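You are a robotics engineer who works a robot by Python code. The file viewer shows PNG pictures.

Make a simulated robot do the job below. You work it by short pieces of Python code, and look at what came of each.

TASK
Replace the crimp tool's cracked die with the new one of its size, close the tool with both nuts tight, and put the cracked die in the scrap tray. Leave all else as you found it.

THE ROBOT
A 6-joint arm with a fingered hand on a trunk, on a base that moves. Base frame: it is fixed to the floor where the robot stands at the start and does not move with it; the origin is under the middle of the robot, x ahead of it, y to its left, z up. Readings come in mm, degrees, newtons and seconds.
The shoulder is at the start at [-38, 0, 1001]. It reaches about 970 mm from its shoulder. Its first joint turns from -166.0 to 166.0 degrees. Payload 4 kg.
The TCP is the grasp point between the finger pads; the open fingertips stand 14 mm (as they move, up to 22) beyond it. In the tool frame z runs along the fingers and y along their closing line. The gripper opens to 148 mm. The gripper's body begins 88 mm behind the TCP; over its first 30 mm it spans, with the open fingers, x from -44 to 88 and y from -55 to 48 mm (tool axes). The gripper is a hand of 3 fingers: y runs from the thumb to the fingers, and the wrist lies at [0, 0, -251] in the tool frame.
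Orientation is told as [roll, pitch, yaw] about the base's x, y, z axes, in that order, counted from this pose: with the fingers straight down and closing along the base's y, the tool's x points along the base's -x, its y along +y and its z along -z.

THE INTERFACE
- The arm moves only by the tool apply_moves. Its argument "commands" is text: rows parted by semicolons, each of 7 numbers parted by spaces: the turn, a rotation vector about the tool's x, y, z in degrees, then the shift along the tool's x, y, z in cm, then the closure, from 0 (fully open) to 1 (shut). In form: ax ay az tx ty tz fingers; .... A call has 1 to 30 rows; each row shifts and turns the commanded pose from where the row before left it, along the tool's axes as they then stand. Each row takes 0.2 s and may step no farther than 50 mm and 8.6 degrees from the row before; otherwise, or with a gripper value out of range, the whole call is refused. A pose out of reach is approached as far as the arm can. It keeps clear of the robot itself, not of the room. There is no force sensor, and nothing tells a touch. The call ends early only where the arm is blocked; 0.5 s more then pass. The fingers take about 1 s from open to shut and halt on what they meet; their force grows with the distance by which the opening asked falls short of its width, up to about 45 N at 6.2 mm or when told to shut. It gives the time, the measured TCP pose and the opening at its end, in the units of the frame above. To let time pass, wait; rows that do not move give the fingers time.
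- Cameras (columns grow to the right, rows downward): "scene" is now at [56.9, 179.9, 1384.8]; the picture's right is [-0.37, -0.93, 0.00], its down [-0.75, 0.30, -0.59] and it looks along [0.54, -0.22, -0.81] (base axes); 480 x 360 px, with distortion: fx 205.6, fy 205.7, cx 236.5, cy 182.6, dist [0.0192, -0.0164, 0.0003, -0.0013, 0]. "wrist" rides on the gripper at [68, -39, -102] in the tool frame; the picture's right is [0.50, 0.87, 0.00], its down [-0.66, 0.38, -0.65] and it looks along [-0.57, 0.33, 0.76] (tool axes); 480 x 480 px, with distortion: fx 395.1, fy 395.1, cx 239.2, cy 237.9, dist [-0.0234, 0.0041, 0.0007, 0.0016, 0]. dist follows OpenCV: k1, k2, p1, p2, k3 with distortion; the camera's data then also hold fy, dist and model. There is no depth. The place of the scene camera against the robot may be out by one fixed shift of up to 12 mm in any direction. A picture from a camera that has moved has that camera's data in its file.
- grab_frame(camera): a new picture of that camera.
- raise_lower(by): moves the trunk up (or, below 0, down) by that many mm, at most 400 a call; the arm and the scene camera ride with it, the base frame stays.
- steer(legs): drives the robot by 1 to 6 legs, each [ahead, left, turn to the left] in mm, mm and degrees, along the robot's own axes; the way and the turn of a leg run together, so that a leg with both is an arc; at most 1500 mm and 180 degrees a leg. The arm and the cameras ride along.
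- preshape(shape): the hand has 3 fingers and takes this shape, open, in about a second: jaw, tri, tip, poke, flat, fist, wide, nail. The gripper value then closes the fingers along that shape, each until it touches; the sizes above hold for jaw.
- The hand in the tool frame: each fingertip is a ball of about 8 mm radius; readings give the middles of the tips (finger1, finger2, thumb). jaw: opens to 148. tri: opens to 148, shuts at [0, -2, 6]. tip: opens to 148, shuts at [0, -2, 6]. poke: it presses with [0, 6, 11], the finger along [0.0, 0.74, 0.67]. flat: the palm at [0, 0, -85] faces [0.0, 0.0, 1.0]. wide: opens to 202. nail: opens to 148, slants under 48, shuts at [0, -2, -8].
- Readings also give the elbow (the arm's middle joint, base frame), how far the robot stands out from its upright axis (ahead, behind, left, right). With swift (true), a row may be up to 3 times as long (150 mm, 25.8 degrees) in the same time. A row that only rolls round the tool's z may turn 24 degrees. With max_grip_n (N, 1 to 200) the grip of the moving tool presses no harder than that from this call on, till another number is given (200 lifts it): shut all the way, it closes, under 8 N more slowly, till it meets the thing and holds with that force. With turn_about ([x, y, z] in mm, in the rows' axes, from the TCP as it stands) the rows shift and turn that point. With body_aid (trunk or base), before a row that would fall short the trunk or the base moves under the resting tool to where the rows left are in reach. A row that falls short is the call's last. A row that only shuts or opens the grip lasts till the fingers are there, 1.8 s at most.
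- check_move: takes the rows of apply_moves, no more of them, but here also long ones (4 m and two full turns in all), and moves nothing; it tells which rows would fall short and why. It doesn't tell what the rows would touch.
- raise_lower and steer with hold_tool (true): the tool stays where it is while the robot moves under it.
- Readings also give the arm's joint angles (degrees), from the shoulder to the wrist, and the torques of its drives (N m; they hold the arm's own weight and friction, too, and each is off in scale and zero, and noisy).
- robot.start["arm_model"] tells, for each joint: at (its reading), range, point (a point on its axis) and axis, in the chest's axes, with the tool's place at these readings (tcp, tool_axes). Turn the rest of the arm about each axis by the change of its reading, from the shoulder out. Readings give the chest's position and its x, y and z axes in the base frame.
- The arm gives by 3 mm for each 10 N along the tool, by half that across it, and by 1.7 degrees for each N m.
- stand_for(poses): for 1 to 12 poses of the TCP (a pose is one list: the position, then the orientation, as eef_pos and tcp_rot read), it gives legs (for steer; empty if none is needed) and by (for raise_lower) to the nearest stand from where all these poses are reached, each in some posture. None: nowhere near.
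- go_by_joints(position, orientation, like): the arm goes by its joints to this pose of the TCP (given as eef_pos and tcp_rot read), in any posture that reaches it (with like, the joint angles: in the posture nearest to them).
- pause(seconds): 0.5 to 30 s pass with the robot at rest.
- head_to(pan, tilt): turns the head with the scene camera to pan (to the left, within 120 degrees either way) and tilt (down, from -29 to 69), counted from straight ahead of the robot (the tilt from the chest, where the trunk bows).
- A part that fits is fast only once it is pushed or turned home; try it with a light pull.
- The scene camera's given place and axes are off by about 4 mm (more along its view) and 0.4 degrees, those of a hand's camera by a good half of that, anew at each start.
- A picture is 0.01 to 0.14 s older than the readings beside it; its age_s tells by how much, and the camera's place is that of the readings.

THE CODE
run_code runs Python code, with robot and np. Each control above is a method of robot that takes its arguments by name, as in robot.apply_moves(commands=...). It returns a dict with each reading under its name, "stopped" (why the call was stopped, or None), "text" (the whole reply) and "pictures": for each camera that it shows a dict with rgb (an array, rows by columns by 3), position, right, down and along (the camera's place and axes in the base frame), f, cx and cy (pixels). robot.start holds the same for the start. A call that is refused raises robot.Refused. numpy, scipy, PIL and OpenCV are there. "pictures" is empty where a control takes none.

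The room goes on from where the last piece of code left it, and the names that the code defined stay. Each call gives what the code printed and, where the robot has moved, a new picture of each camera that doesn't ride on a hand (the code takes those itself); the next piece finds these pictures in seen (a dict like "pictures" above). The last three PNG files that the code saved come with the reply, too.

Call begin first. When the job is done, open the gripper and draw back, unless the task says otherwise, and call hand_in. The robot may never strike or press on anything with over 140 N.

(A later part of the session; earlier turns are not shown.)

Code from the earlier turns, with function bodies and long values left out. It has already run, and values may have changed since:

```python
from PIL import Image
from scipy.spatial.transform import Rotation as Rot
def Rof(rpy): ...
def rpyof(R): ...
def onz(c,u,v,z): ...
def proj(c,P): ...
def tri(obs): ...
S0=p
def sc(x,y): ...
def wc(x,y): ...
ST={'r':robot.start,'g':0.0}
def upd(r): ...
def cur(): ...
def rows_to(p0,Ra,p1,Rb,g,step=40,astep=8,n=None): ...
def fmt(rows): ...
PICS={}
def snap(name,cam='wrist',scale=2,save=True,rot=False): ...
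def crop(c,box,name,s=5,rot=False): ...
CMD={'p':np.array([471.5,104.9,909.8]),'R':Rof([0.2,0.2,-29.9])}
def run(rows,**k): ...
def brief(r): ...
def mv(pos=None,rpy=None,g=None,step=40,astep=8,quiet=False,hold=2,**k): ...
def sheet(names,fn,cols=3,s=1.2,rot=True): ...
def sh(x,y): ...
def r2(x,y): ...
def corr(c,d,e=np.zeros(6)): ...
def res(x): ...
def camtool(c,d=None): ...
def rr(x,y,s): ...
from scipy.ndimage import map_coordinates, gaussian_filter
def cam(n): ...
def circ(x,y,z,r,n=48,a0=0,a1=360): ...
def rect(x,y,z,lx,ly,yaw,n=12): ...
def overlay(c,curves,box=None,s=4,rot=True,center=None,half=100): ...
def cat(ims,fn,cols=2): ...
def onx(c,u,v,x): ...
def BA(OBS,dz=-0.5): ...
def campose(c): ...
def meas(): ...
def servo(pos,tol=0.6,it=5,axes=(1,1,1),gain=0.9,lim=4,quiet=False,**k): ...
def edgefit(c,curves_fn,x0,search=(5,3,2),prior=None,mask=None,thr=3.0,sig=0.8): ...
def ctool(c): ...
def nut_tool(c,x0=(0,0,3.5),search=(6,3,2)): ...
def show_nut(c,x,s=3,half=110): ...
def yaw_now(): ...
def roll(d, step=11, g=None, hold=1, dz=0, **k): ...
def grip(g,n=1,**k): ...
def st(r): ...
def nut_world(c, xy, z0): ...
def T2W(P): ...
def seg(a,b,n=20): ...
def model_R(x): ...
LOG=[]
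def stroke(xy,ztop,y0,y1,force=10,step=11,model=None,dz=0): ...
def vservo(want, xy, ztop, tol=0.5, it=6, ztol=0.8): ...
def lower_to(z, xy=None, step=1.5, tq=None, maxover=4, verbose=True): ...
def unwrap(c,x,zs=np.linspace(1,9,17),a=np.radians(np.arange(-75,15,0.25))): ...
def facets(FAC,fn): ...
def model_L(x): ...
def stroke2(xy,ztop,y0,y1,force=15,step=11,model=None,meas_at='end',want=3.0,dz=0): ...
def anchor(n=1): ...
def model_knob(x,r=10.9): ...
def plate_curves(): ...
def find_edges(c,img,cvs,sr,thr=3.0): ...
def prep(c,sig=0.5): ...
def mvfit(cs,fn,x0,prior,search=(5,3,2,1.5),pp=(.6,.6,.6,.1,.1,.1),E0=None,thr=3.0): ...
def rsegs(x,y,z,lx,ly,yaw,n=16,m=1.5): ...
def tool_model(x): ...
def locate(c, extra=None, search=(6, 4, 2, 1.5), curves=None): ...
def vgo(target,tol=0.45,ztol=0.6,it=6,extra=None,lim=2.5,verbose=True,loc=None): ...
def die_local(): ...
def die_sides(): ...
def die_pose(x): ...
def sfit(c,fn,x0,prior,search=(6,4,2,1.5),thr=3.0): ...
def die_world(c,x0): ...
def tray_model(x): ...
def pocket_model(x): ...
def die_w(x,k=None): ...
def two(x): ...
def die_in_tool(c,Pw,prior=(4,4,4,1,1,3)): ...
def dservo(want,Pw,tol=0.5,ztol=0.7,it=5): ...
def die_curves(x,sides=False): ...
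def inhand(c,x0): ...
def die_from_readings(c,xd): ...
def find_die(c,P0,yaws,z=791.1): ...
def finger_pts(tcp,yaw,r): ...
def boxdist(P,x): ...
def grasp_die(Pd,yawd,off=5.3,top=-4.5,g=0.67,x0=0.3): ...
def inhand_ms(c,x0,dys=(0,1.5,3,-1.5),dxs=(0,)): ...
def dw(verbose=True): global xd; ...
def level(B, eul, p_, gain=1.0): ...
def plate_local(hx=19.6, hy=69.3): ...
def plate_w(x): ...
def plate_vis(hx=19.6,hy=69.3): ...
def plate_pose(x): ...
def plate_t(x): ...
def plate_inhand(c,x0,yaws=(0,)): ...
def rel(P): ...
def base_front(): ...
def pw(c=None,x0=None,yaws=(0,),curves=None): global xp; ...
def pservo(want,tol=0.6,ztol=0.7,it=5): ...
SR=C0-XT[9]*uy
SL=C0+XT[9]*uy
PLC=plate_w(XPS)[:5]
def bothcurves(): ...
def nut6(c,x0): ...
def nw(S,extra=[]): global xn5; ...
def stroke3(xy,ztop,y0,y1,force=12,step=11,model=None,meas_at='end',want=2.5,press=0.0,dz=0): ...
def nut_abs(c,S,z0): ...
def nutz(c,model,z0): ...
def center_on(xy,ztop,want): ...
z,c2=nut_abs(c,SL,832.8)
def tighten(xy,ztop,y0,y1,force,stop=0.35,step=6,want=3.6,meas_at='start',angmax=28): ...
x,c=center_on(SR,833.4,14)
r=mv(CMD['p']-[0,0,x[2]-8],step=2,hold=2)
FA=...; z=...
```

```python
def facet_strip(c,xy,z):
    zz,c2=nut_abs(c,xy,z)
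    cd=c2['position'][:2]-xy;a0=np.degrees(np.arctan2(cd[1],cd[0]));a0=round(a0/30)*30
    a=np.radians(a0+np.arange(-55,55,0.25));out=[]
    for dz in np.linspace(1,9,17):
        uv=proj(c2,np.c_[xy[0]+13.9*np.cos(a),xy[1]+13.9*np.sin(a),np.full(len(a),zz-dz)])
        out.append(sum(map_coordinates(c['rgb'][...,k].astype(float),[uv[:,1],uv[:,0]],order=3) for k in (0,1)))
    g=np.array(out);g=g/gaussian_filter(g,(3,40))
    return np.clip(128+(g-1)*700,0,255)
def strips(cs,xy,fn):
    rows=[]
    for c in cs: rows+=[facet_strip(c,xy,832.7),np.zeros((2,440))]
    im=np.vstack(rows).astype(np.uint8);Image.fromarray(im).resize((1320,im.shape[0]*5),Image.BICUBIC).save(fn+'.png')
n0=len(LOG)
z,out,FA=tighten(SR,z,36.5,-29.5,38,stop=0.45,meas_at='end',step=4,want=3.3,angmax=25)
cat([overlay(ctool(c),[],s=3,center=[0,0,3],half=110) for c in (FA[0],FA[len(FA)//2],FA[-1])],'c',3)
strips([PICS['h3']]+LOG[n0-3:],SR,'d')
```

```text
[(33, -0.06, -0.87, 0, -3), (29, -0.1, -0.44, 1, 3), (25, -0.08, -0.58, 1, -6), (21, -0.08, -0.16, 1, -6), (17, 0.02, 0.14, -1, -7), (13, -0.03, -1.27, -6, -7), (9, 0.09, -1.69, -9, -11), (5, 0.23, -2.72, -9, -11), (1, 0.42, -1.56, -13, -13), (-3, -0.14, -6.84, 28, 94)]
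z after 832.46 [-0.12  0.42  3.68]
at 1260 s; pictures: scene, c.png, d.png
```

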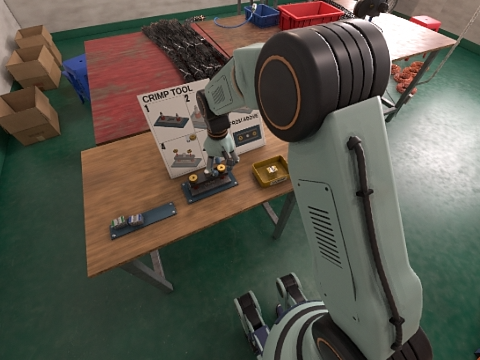

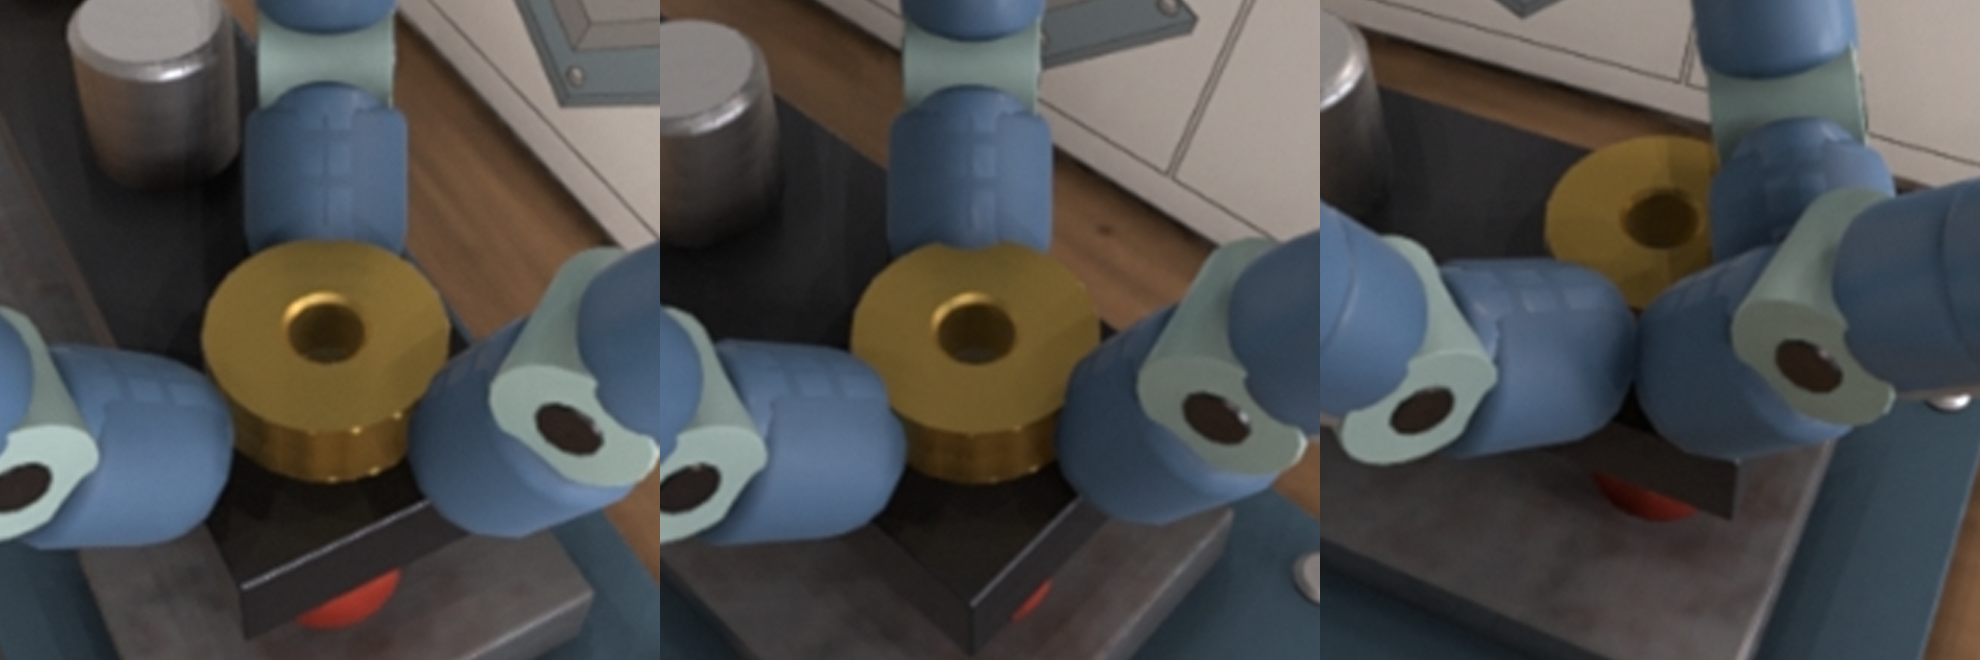

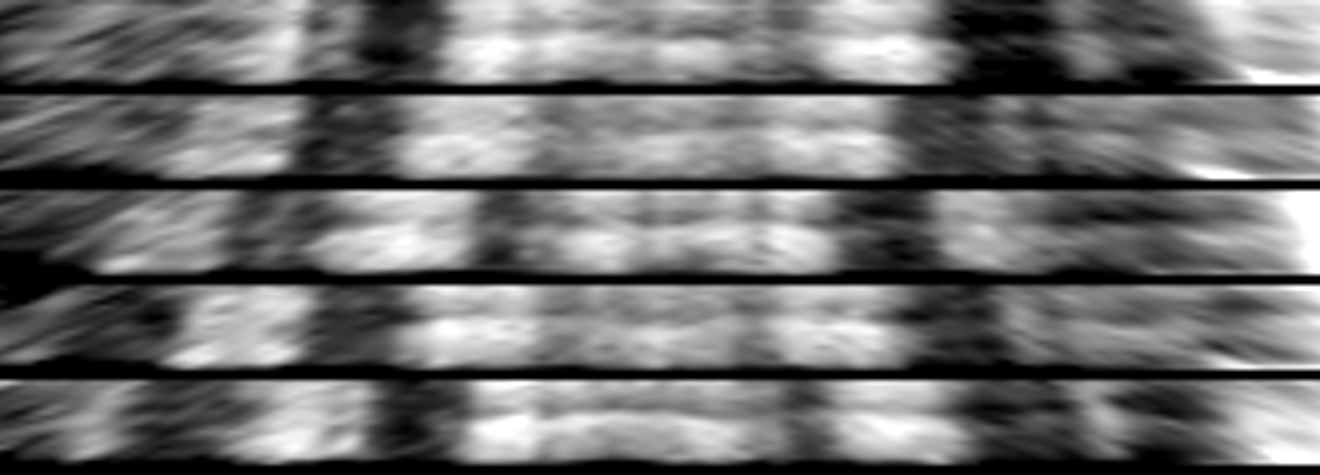

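```python
def strip_world(c,a0,half=60):
    x,q=nut_tool(c,(0,0,3));pc,Rc=campose(c);ct=ctool(c)
    a=np.radians(a0+np.arange(-half,half,0.25));out=[]
    for dz in np.linspace(0.8,9,17):
        P=np.c_[13.9*np.cos(a),13.9*np.sin(a),np.full(len(a),-dz)]@Rc+x
        uv=proj(ct,P)
        out.append(np.stack([map_coordinates(c['rgb'][...,k].astype(float),[uv[:,1],uv[:,0]],order=3) for k in range(3)],-1))
    return np.clip(np.array(out)*2.0,0,255),x
def strips_world(FA,a0,fn):
    rows=[]
    for c in FA:
        s_,x=strip_world(c,a0);rows+=[s_,np.zeros((1,s_.shape[1],3))];print(round(rpyof(campose(c)[1])[2]),x,end=' | ')
    im=np.vstack(rows).astype(np.uint8);Image.fromarray(im).resize((im.shape[1]*3,im.shape[0]*5),Image.BICUBIC).save(fn+'.png')
strips_world(FA[:-1],228,'e')
```

```text
36 [-0.44  0.52  3.81] | 33 [0.31 0.68 3.33] | 29 [0.23 0.93 3.14] | 25 [0.58 1.09 2.86] | 21 [0.62 1.17 2.94] | 17 [0.8  1.15 2.92] | 13 [0.42 0.95 2.82] | 9 [0.08 1.02 3.13] | 5 [-0.15  0.95  3.31] | 2 [-0.04  0.92  3.13] |
at 1260 s; pictures: e.png
```

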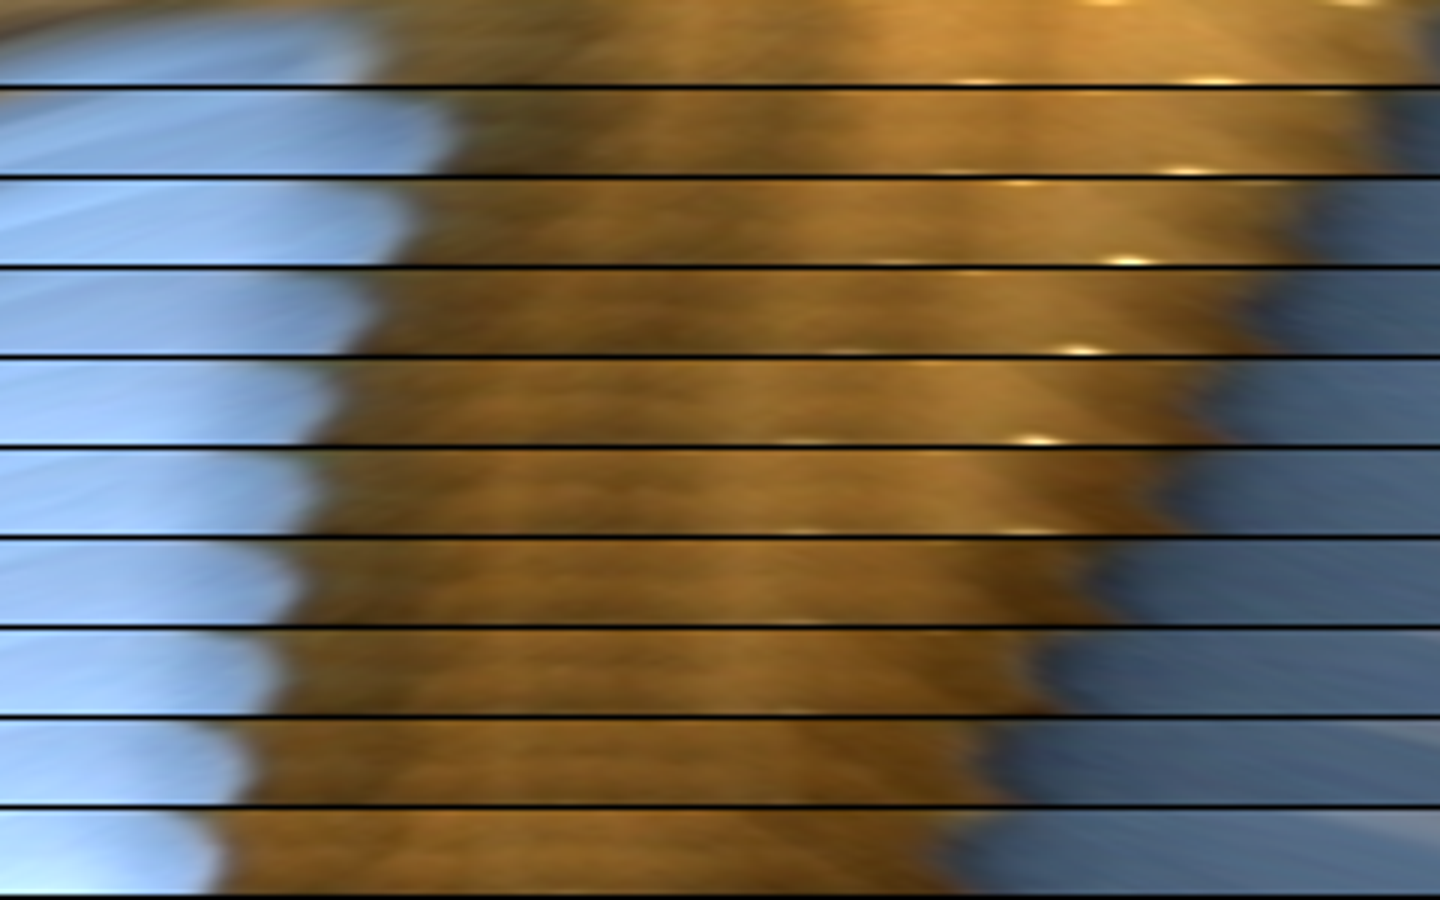

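```python
def final(xy,y0,force=34,stop=0.3,step=3,nmax=22,want=3.7,ymin=None):
    roll(y0-yaw_now(),step=17,hold=3)
    x,c=center_on(xy,832.5,7.5)
    mv(CMD['p']-[0,0,x[2]-want-0.3],quiet=True,step=1.5,hold=2)
    x,c=center_on(xy,832.5,want);print('start',x)
    FA=[c];r=grip(1.0,2,max_grip_n=force);FA.append(snap('f',save=False));out=[]
    for i in range(nmax):
        r=roll(-step,step=step,hold=1)
        tips=np.array(r['fingertips']);ang=np.degrees(np.arctan2(tips[:2,1],tips[:2,0]))-[30,150];ang=(ang+180)%360-180
        out.append((round(yaw_now()),r['joint torques'][-1],r['joint torques'][0],int(round(ang[0])),int(round(ang[1]))))
        FA.append(snap('f',save=False))
        if r['joint torques'][-1]>stop or abs(r['joint torques'][0])>7 or np.abs(ang).max()>20: break
    print(out)
    if r['joint torques'][-1]>0.15:
        r=roll(3,step=3,hold=1);print('unwound',r['joint torques'][-1])
    grip(0.74,2);FA.append(snap('f',save=False))
    mv(CMD['p']+[0,0,4.5],quiet=True,step=2,hold=2);FA.append(snap('f',save=False))
    return out,FA
out,FA=final(SR,36.5)
strips_world(FA,236,'e')
roll(-29.5-yaw_now(),step=17,hold=3);c=snap('n',save=False);LOG.append(c);print('\nz',nut_abs(c,SR,832.6)[0])
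strips([PICS['h3']]+LOG[-2:],SR,'d')
```

```text
start [-0.56  0.13  4.49]
[(34, -0.04, 0.36, 0, 0), (31, 0.12, 0.82, -4, -7), (28, 0.22, 1.45, -4, -7), (25, 0.28, 1.26, -4, -10), (22, 0.32, 0.95, -10, -10)]
unwound 0.29
37 [-0.56  0.14  4.5 ] | 37 [-1.33  0.34  3.68] | 34 [-1.02  0.33  3.54] | 31 [-0.63  0.25  3.51] | 28 [-0.77  0.3   3.52] | 25 [-0.34  0.22  3.38] | 22 [-0.26  0.32  3.46] | 25 [0.27 0.78 3.42] | 25 [0.22 0.71 7.38] | 
z 832.6356238602916
at 1275 s; pictures: scene, e.png, d.png
```

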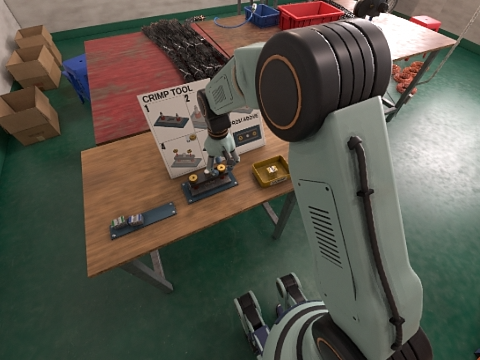

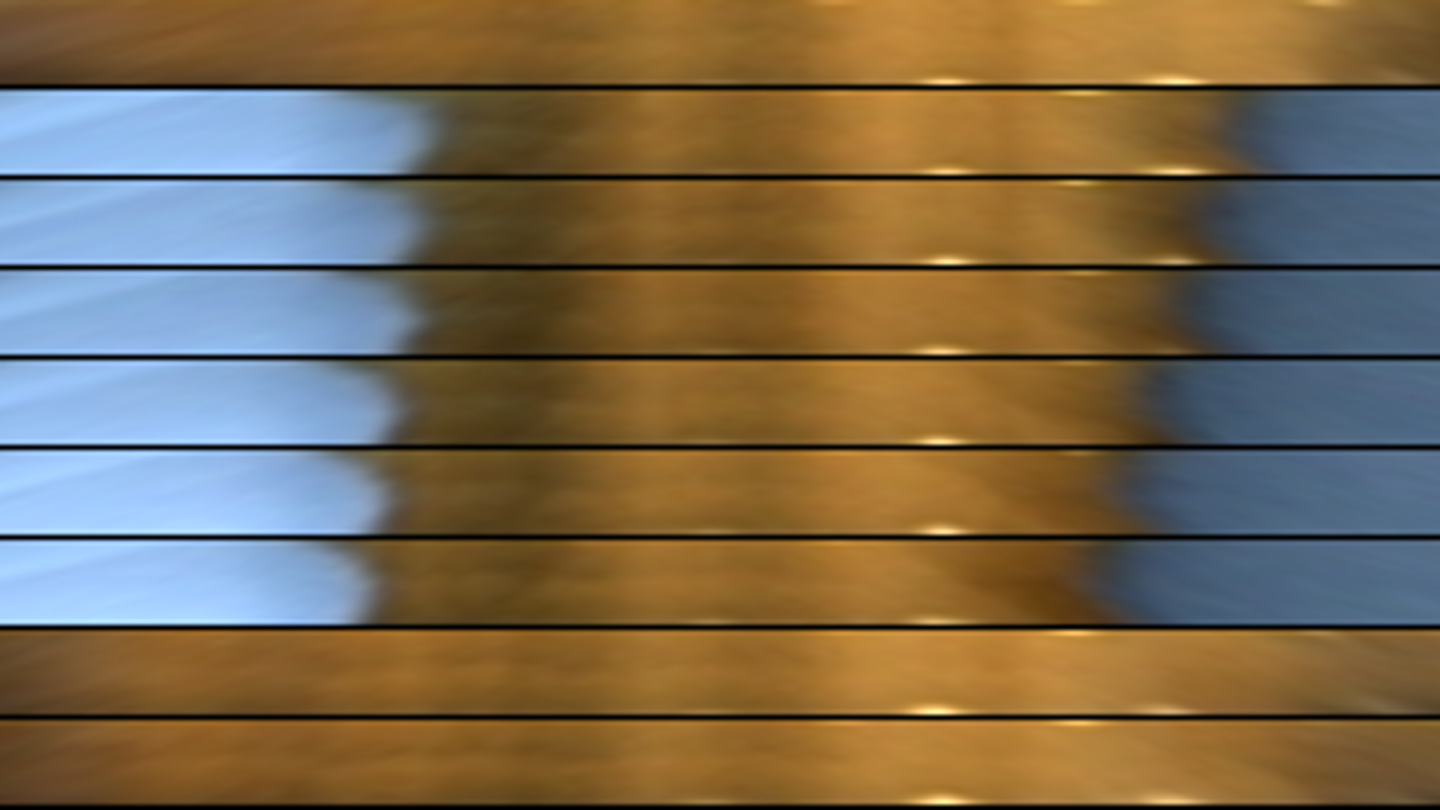

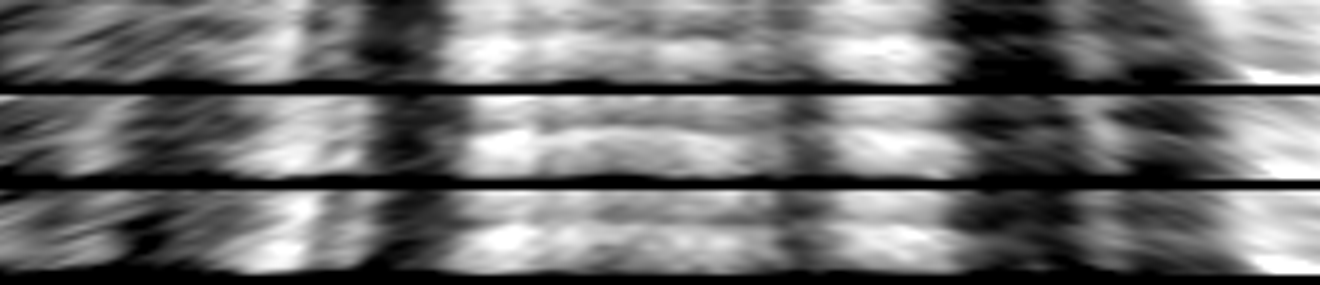

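```python
roll(3.5-yaw_now(),step=17,hold=1)
r=mv(CMD['p']+[0,0,32],step=8);anchor()
r=mv([SL[0],SL[1],872],[0,0,-56.5],step=20,hold=2)
r=mv([SL[0],SL[1],848],step=8,hold=3)
x,c=center_on(SL,832.7,14)
r=mv(CMD['p']-[0,0,x[2]-8],step=2,hold=2)
out,FA=final(SL,-23.5,stop=0.3)
strips_world(FA,176,'e')
cat([overlay(ctool(c),[],s=3,center=[0,0,3],half=110) for c in (FA[1],FA[len(FA)//2],FA[-3])],'c',3)
```

```text
t 1277.5 pos [507.9, 48.7, 873.1] rot [0.1, 0.0, 3.5] w 39.9 err [ 1.29 -3.39  0.93] [ 0.1   0.01 -0.  ] J [-5.4, 23.0, 0.0, 90.5, -1.2, 55.3, -87.5] 
t 1279.6 pos [497.7, 156.9, 871.1] rot [0.1, 0.2, -56.5] w 39.9 err [-3.26  1.5  -0.9 ] [ 0.22  0.03 -0.  ] J [-17.3, 24.9, 0.0, 88.2, -3.8, 56.1, -14.4] 
t 1280.9 pos [497.3, 157.7, 846.4] rot [0.1, 0.2, -56.3] w 39.9 err [-3.66  2.3  -1.6 ] [0.22 0.03 0.2 ] J [-17.2, 26.9, 0.0, 89.1, -3.9, 53.2, -14.4] 
t 1284.8 pos [501.1, 155.5, 840.2] rot [0.1, 0.2, -56.3] w 39.9 err [-2.95  2.65 -2.46] [0.22 0.03 0.2 ] J [-16.8, 27.6, 0.0, 88.9, -3.8, 52.7, -14.9] 
start [ 0.54 -0.37  3.88]
[(-26, -0.07, -0.7, -1, -2), (-29, -0.05, -0.9, -3, -2), (-32, 0.07, -1.03, -3, -9), (-35, 0.13, -1.09, -7, -9), (-38, 0.25, -0.68, -7, -10), (-41, 0.35, -1.13, -9, -10)]
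unwound 0.33
-24 [ 0.56 -0.38  3.85] | -24 [0.35 0.11 3.62] | -26 [0.06 0.14 3.61] | -29 [0.09 0.06 3.52] | -32 [0.11 0.17 3.33] | -35 [0.12 0.1  3.34] | -38 [0.06 0.05 3.22] | -41 [-0.34  0.29  3.6 ] | -38 [ 0.8  -0.18  4.28] | -38 [-0.27  0.3   5.38] |
at 1299 s; pictures: scene, e.png, c.png
```

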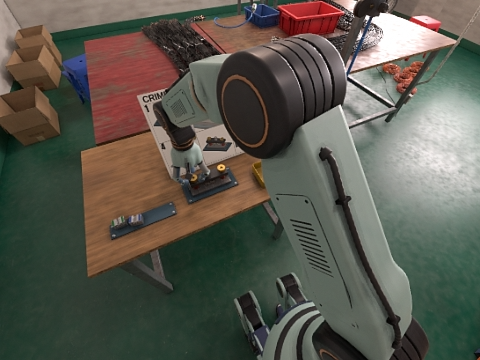

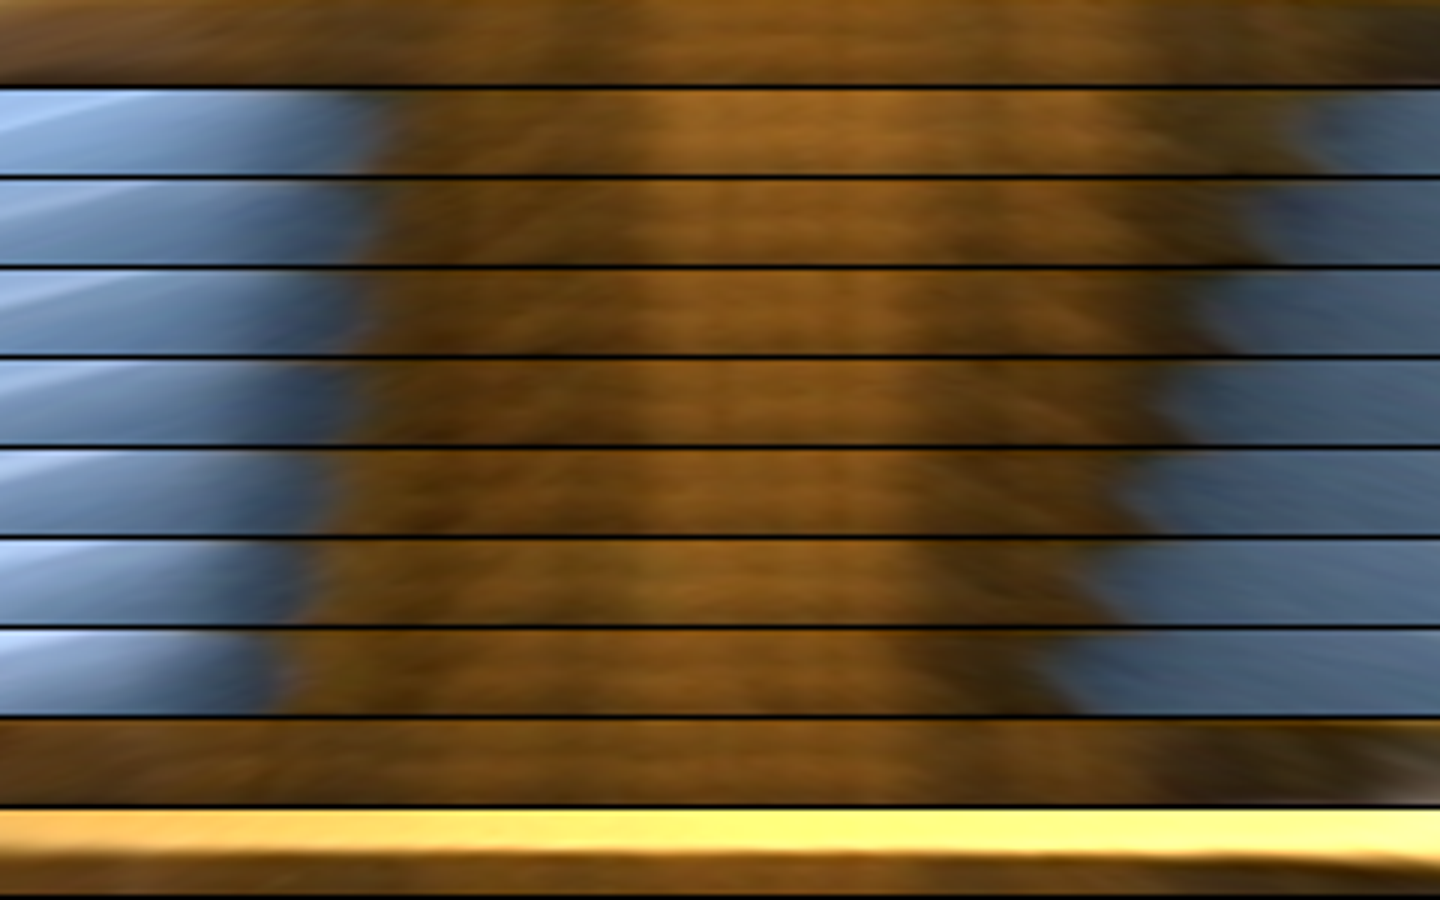

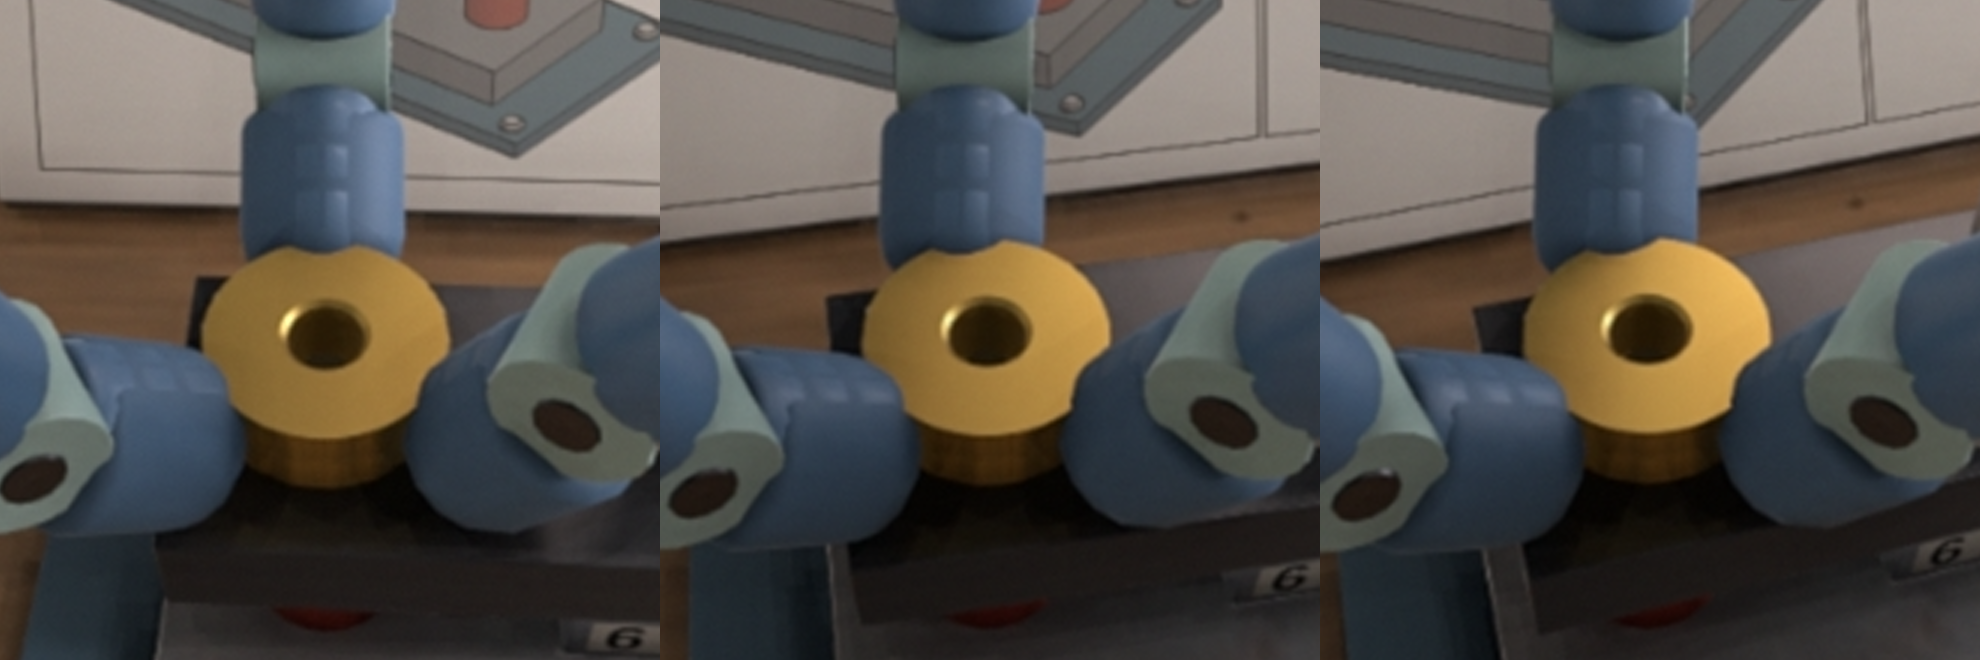

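```python
def backtest(xy,y0,force=5):
    roll(y0-yaw_now(),step=17,hold=3)
    x,c=center_on(xy,832.5,7.5)
    mv(CMD['p']-[0,0,x[2]-3.7-0.3],quiet=True,step=1.5,hold=2)
    x,c=center_on(xy,832.5,3.7);print('start',x)
    FA=[c];r=grip(1.0,3,max_grip_n=force);FA.append(snap('f',save=False));out=[]
    for i in range(4):
        r=roll(2.5,step=3,hold=1)
        tips=np.array(r['fingertips']);ang=np.degrees(np.arctan2(tips[:2,1],tips[:2,0]))-[30,150]
        out.append((round(yaw_now()),r['joint torques'][-1],r['width'],int(round(ang[0])),int(round(ang[1]))));FA.append(snap('f',save=False))
        if r['joint torques'][-1]<-0.2: break
    print(out)
    grip(0.74,2);FA.append(snap('f',save=False))
    mv(CMD['p']+[0,0,4.5],quiet=True,step=2,hold=2)
    return FA
FA=backtest(SL,-34)
strips_world(FA,180,'e')
```

```text
start [ 0.74 -0.04  4.37]
[(-31, -0.15, 25.6, 3, 4), (-29, -0.11, 25.5, 3, 4), (-26, -0.14, 25.8, -1, 4), (-24, -0.16, 25.8, 3, 4)]
-34 [ 0.77 -0.05  4.33] | -34 [ 0.61 -0.05  4.23] | -32 [ 0.58 -0.08  4.14] | -29 [ 0.34 -0.02  4.24] | -27 [ 0.2  -0.06  4.13] | -24 [ 0.27 -0.01  4.08] | -24 [ 0.36 -0.12  3.83] |
at 1310 s; pictures: scene, e.png
```

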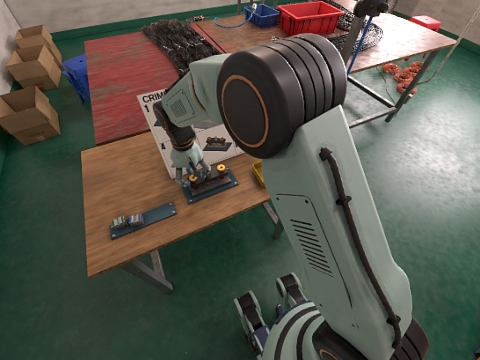

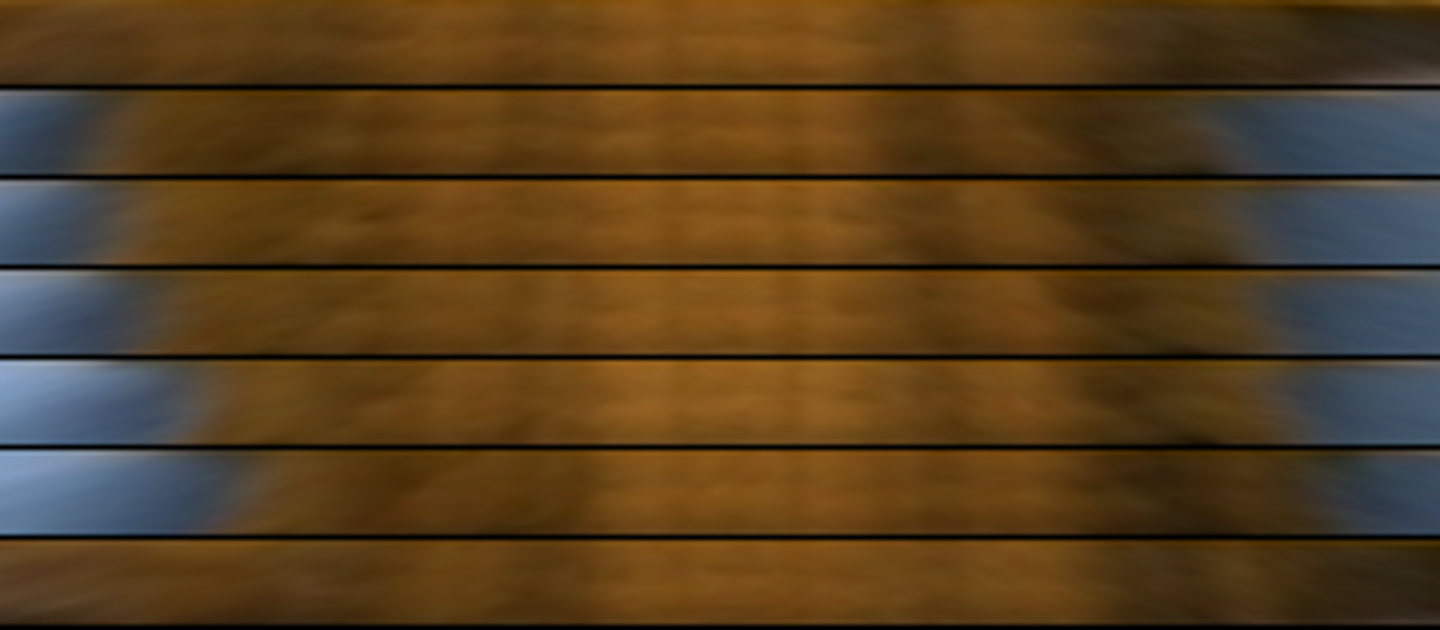

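```python
roll(-23.5-yaw_now(),step=17,hold=3);c=snap('n',save=False);print('left z',nut_abs(c,SL,832.6)[0])
roll(-56.5-yaw_now(),step=17,hold=1)
r=mv(CMD['p']+[0,0,32],step=8);anchor()
r=mv([SR[0],SR[1],872],[0,0,3.5],step=20,hold=2)
r=mv([SR[0],SR[1],848],step=8,hold=3)
x,c=center_on(SR,832.6,14)
r=mv(CMD['p']-[0,0,x[2]-8],step=2,hold=2)
FA=backtest(SR,26)
strips_world(FA,236,'e')
```

```text
left z 832.6707726111237
t 1312.9 pos [501.3, 156.7, 873.0] rot [0.0, 0.0, -56.3] w 39.4 err [-1.55  3.74 -1.04] [0.  0.  0.2] J [-17.3, 25.4, 0.0, 87.0, -4.1, 56.9, -14.5] 
t 1315.1 pos [506.7, 51.8, 872.0] rot [0.1, -0.2, 3.7] w 39.4 err [-0.67 -0.58 -0.  ] [ 0.11 -0.19  0.2 ] J [-5.8, 22.8, 0.0, 91.0, -1.3, 54.8, -87.3] 
t 1316.5 pos [506.4, 50.4, 847.0] rot [-0.1, -0.2, 3.4] w 39.4 err [-0.97 -1.98 -1.  ] [-0.09 -0.21 -0.1 ] J [-5.5, 24.6, 0.0, 92.3, -1.4, 51.6, -87.3] 
t 1318.5 pos [506.7, 51.1, 840.7] rot [-0.1, -0.2, 3.4] w 39.4 err [-1.04 -2.11  0.27] [-0.09 -0.21 -0.1 ] J [-5.8, 25.4, 0.0, 92.2, -1.4, 50.9, -87.0] 
start [-0.22 -0.34  4.02]
[(29, -0.12, 26.7, 3, 1), (31, -0.22, 26.9, 1, 3)]
26 [-0.21 -0.35  4.01] | 26 [-0.33 -0.2   4.33] | 28 [0.17 0.2  3.87] | 31 [-0.07  0.2   4.01] | 31 [0.29 0.02 3.96] |
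at 1327 s; pictures: scene, e.png
```

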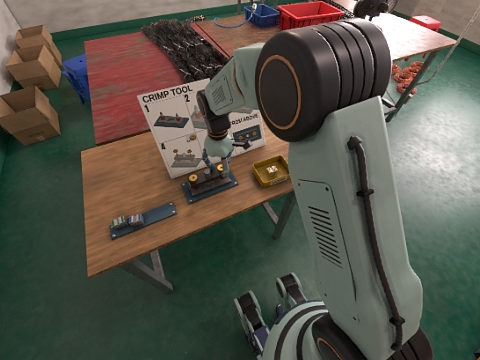

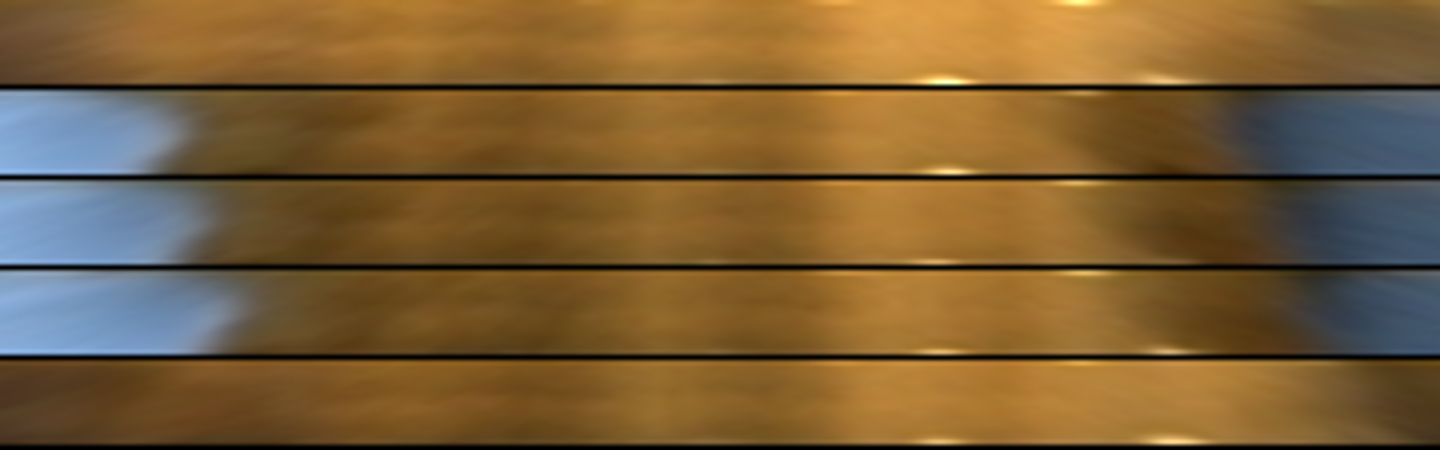

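```python
roll(3.5-yaw_now(),step=17,hold=1)
r=mv(CMD['p']+[0,0,45],step=8,quiet=True);anchor()
r=grip(0.0,2,max_grip_n=200)
r=mv([470,106,912],[0,0,-30],step=20,hold=4)
c=snap('f1',save=False);print('R',nut_abs(c,SR,832.6)[0],'L',nut_abs(c,SL,832.6)[0],'(start: 832.71, 832.66)')
Rv=Rot.from_euler('y',-25,degrees=True).as_matrix()@Rof([0,0,-30])
r=mv([440,104,885],Rv,quiet=True)
r=mv([440,104,845],Rv,hold=4)
snap('f2',save=False)
r=mv([440,104,885],Rv,quiet=True)
r=mv([470,104,915],[0,0,-30],quiet=True)
r=mv([420,370,900],step=30,quiet=True)
r=mv([420,370,842],step=20,hold=4,quiet=True);snap('f3',save=False)
r=mv([420,370,930],step=30,quiet=True)
r=mv([430,0,930],step=35,quiet=True)
r=mv([361.5,-220.3,924.2],[0,0,0],step=30,hold=4);snap('f4',save=False)
sheet(['f1','f2','f3','f4'],'c',cols=2,s=1.8)
s1=robot.grab_frame(camera='scene')['pictures']['scene']
cat([Image.fromarray(k['rgb']).crop((70,50,340,290)).resize((945,840),Image.LANCZOS) for k in (S0,s1)],'d')
print(ST['r']['text'])
```

```text
t 1332.4 pos [469.8, 107.0, 912.2] rot [-0.1, 0.1, -29.9] w 147.2 err [-0.2  1.   0.2] [-0.04  0.14  0.1 ] J [-12.8, 16.4, 0.0, 94.7, -2.9, 58.1, -45.9] 
R 832.6311524174886 L 832.7422792963852 (start: 832.71, 832.66)
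t 1335.1 pos [439.2, 105.4, 843.2] rot [13.0, -21.3, -32.4] w 147.2 err [-0.8  1.4 -1.8] [-0.01  0.2   0.05] J [-16.8, 9.4, 0.0, 126.5, -47.2, 13.5, 0.0] 
t 1347.7 pos [359.6, -221.3, 924.5] rot [-0.1, -0.1, -0.1] w 147.2 err [-1.9 -1.   0.3] [-0.1 -0.1 -0.1] J [31.9, 8.2, 0.0, 107.6, 7.2, 54.8, -125.4] 
time: 1347.7
eef_pos: [359.6, -221.3, 924.5]
tcp_rot: [-0.1, -0.1, -0.1]
width: 147.2
shape: jaw
fingertips: [[71.6, 40.6, 5.9], [-70.4, 40.5, 6.3], [0.7, -82.2, 6.9]]
joint angles: [31.9, 8.2, 0.0, 107.6, 7.2, 54.8, -125.4]
joint torques: [2.06, -18.04, 0.49, -8.68, 0.21, 0.02, -0.13]
elbow: [110.3, -48.3, 1343.3]
joints allow a turn about the tool's z of: [290.0, -40.0]
trunk travel left (down, up): [-150.0, 167.0]
robot x, y, heading: [0.9, -3.5, -0.0]
stands out: [443.0, 316.0, 353.0, 313.0]
chest position: [-67.2, -0.9, 1007.5]
chest axes: [[0.9806, 0.0, -0.196], [0.0, 1.0, 0.0], [0.196, 0.0, 0.9806]]
head pan, tilt: [-21.9, 54.1]
at 1348 s; pictures: scene, c.png, d.png
```

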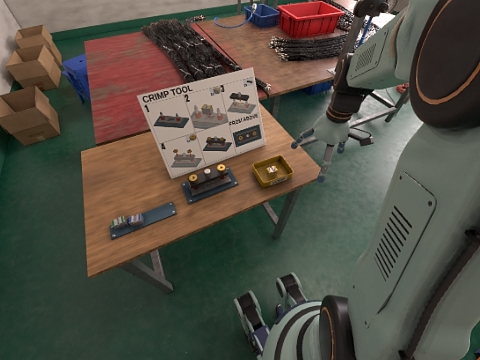

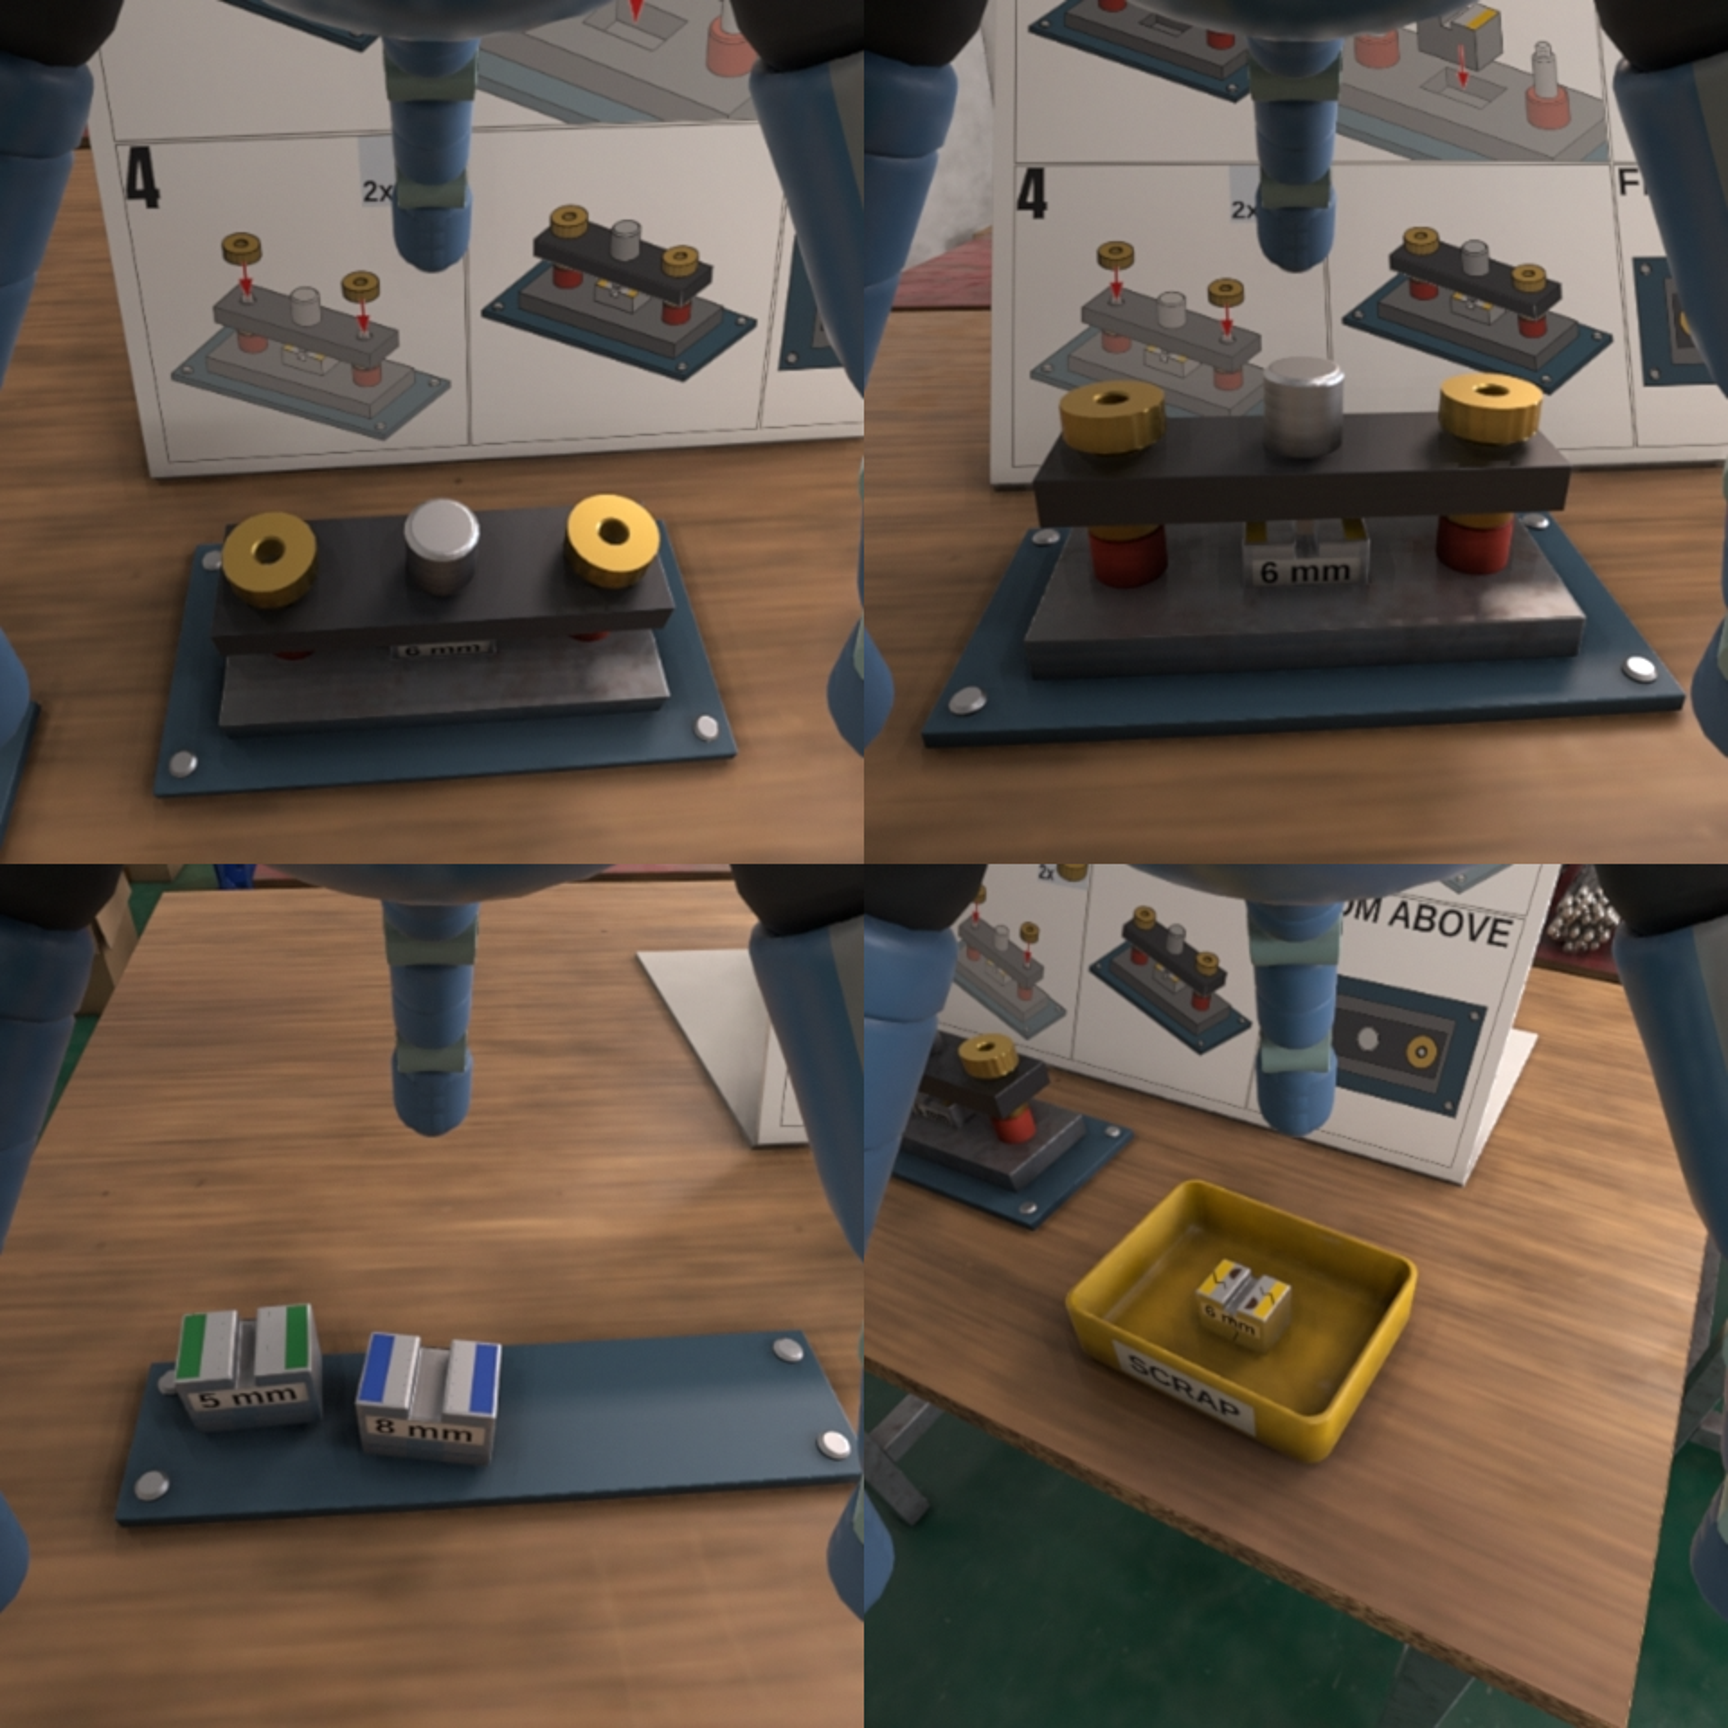

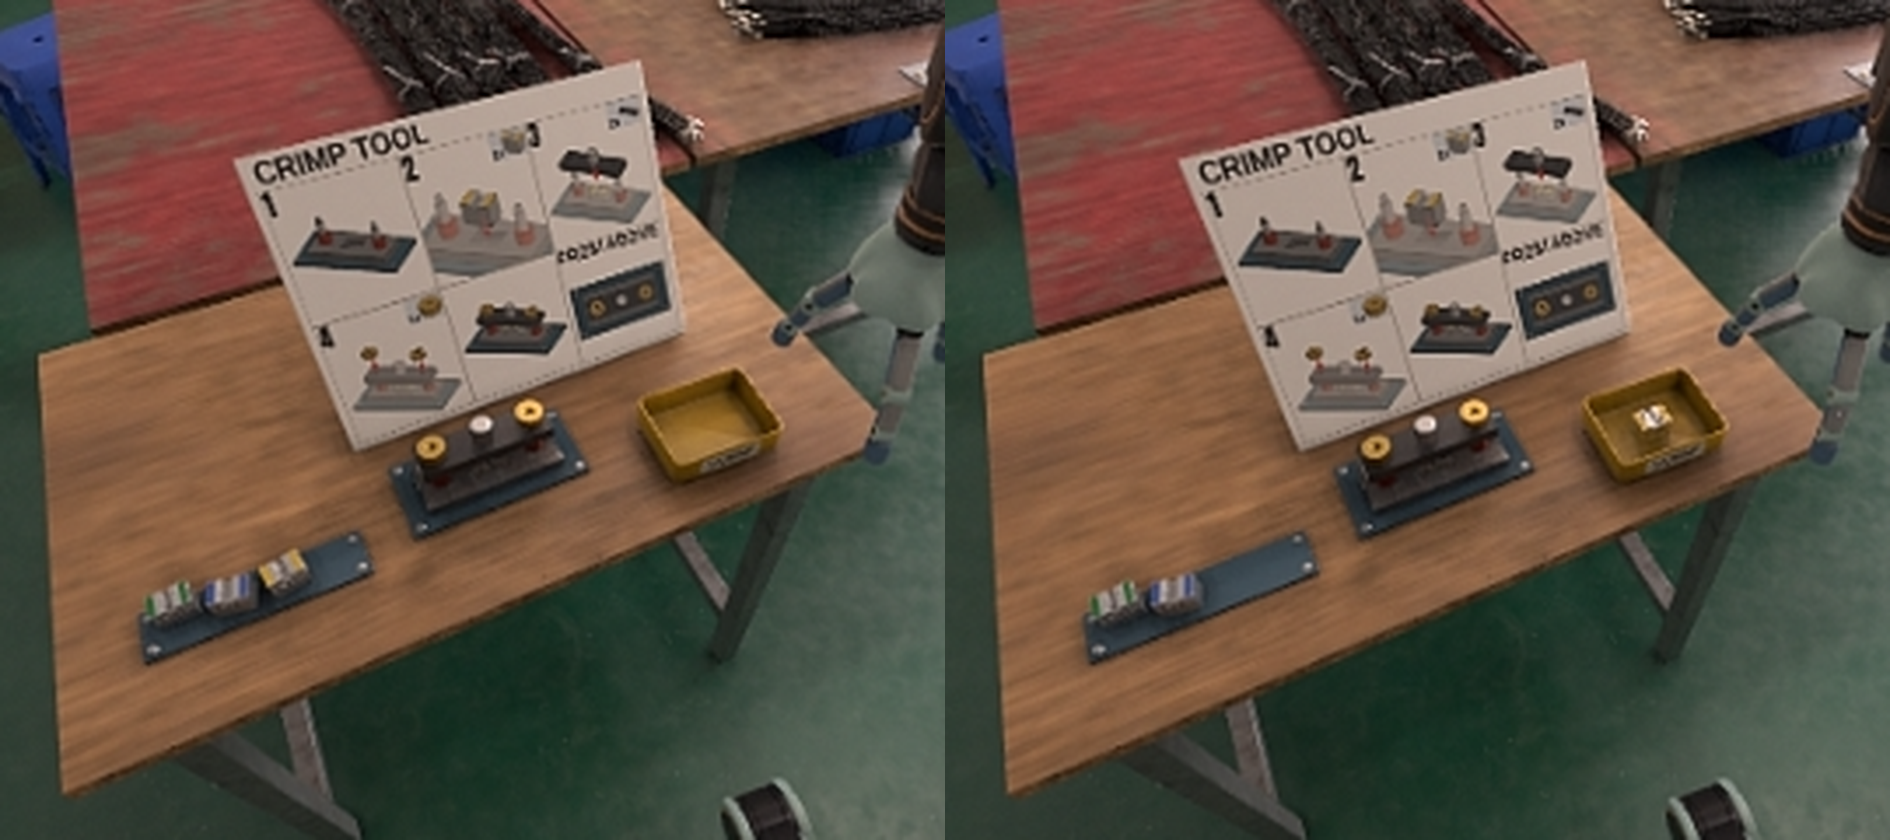

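Request:
hand_in()

```text
Handed in.
```

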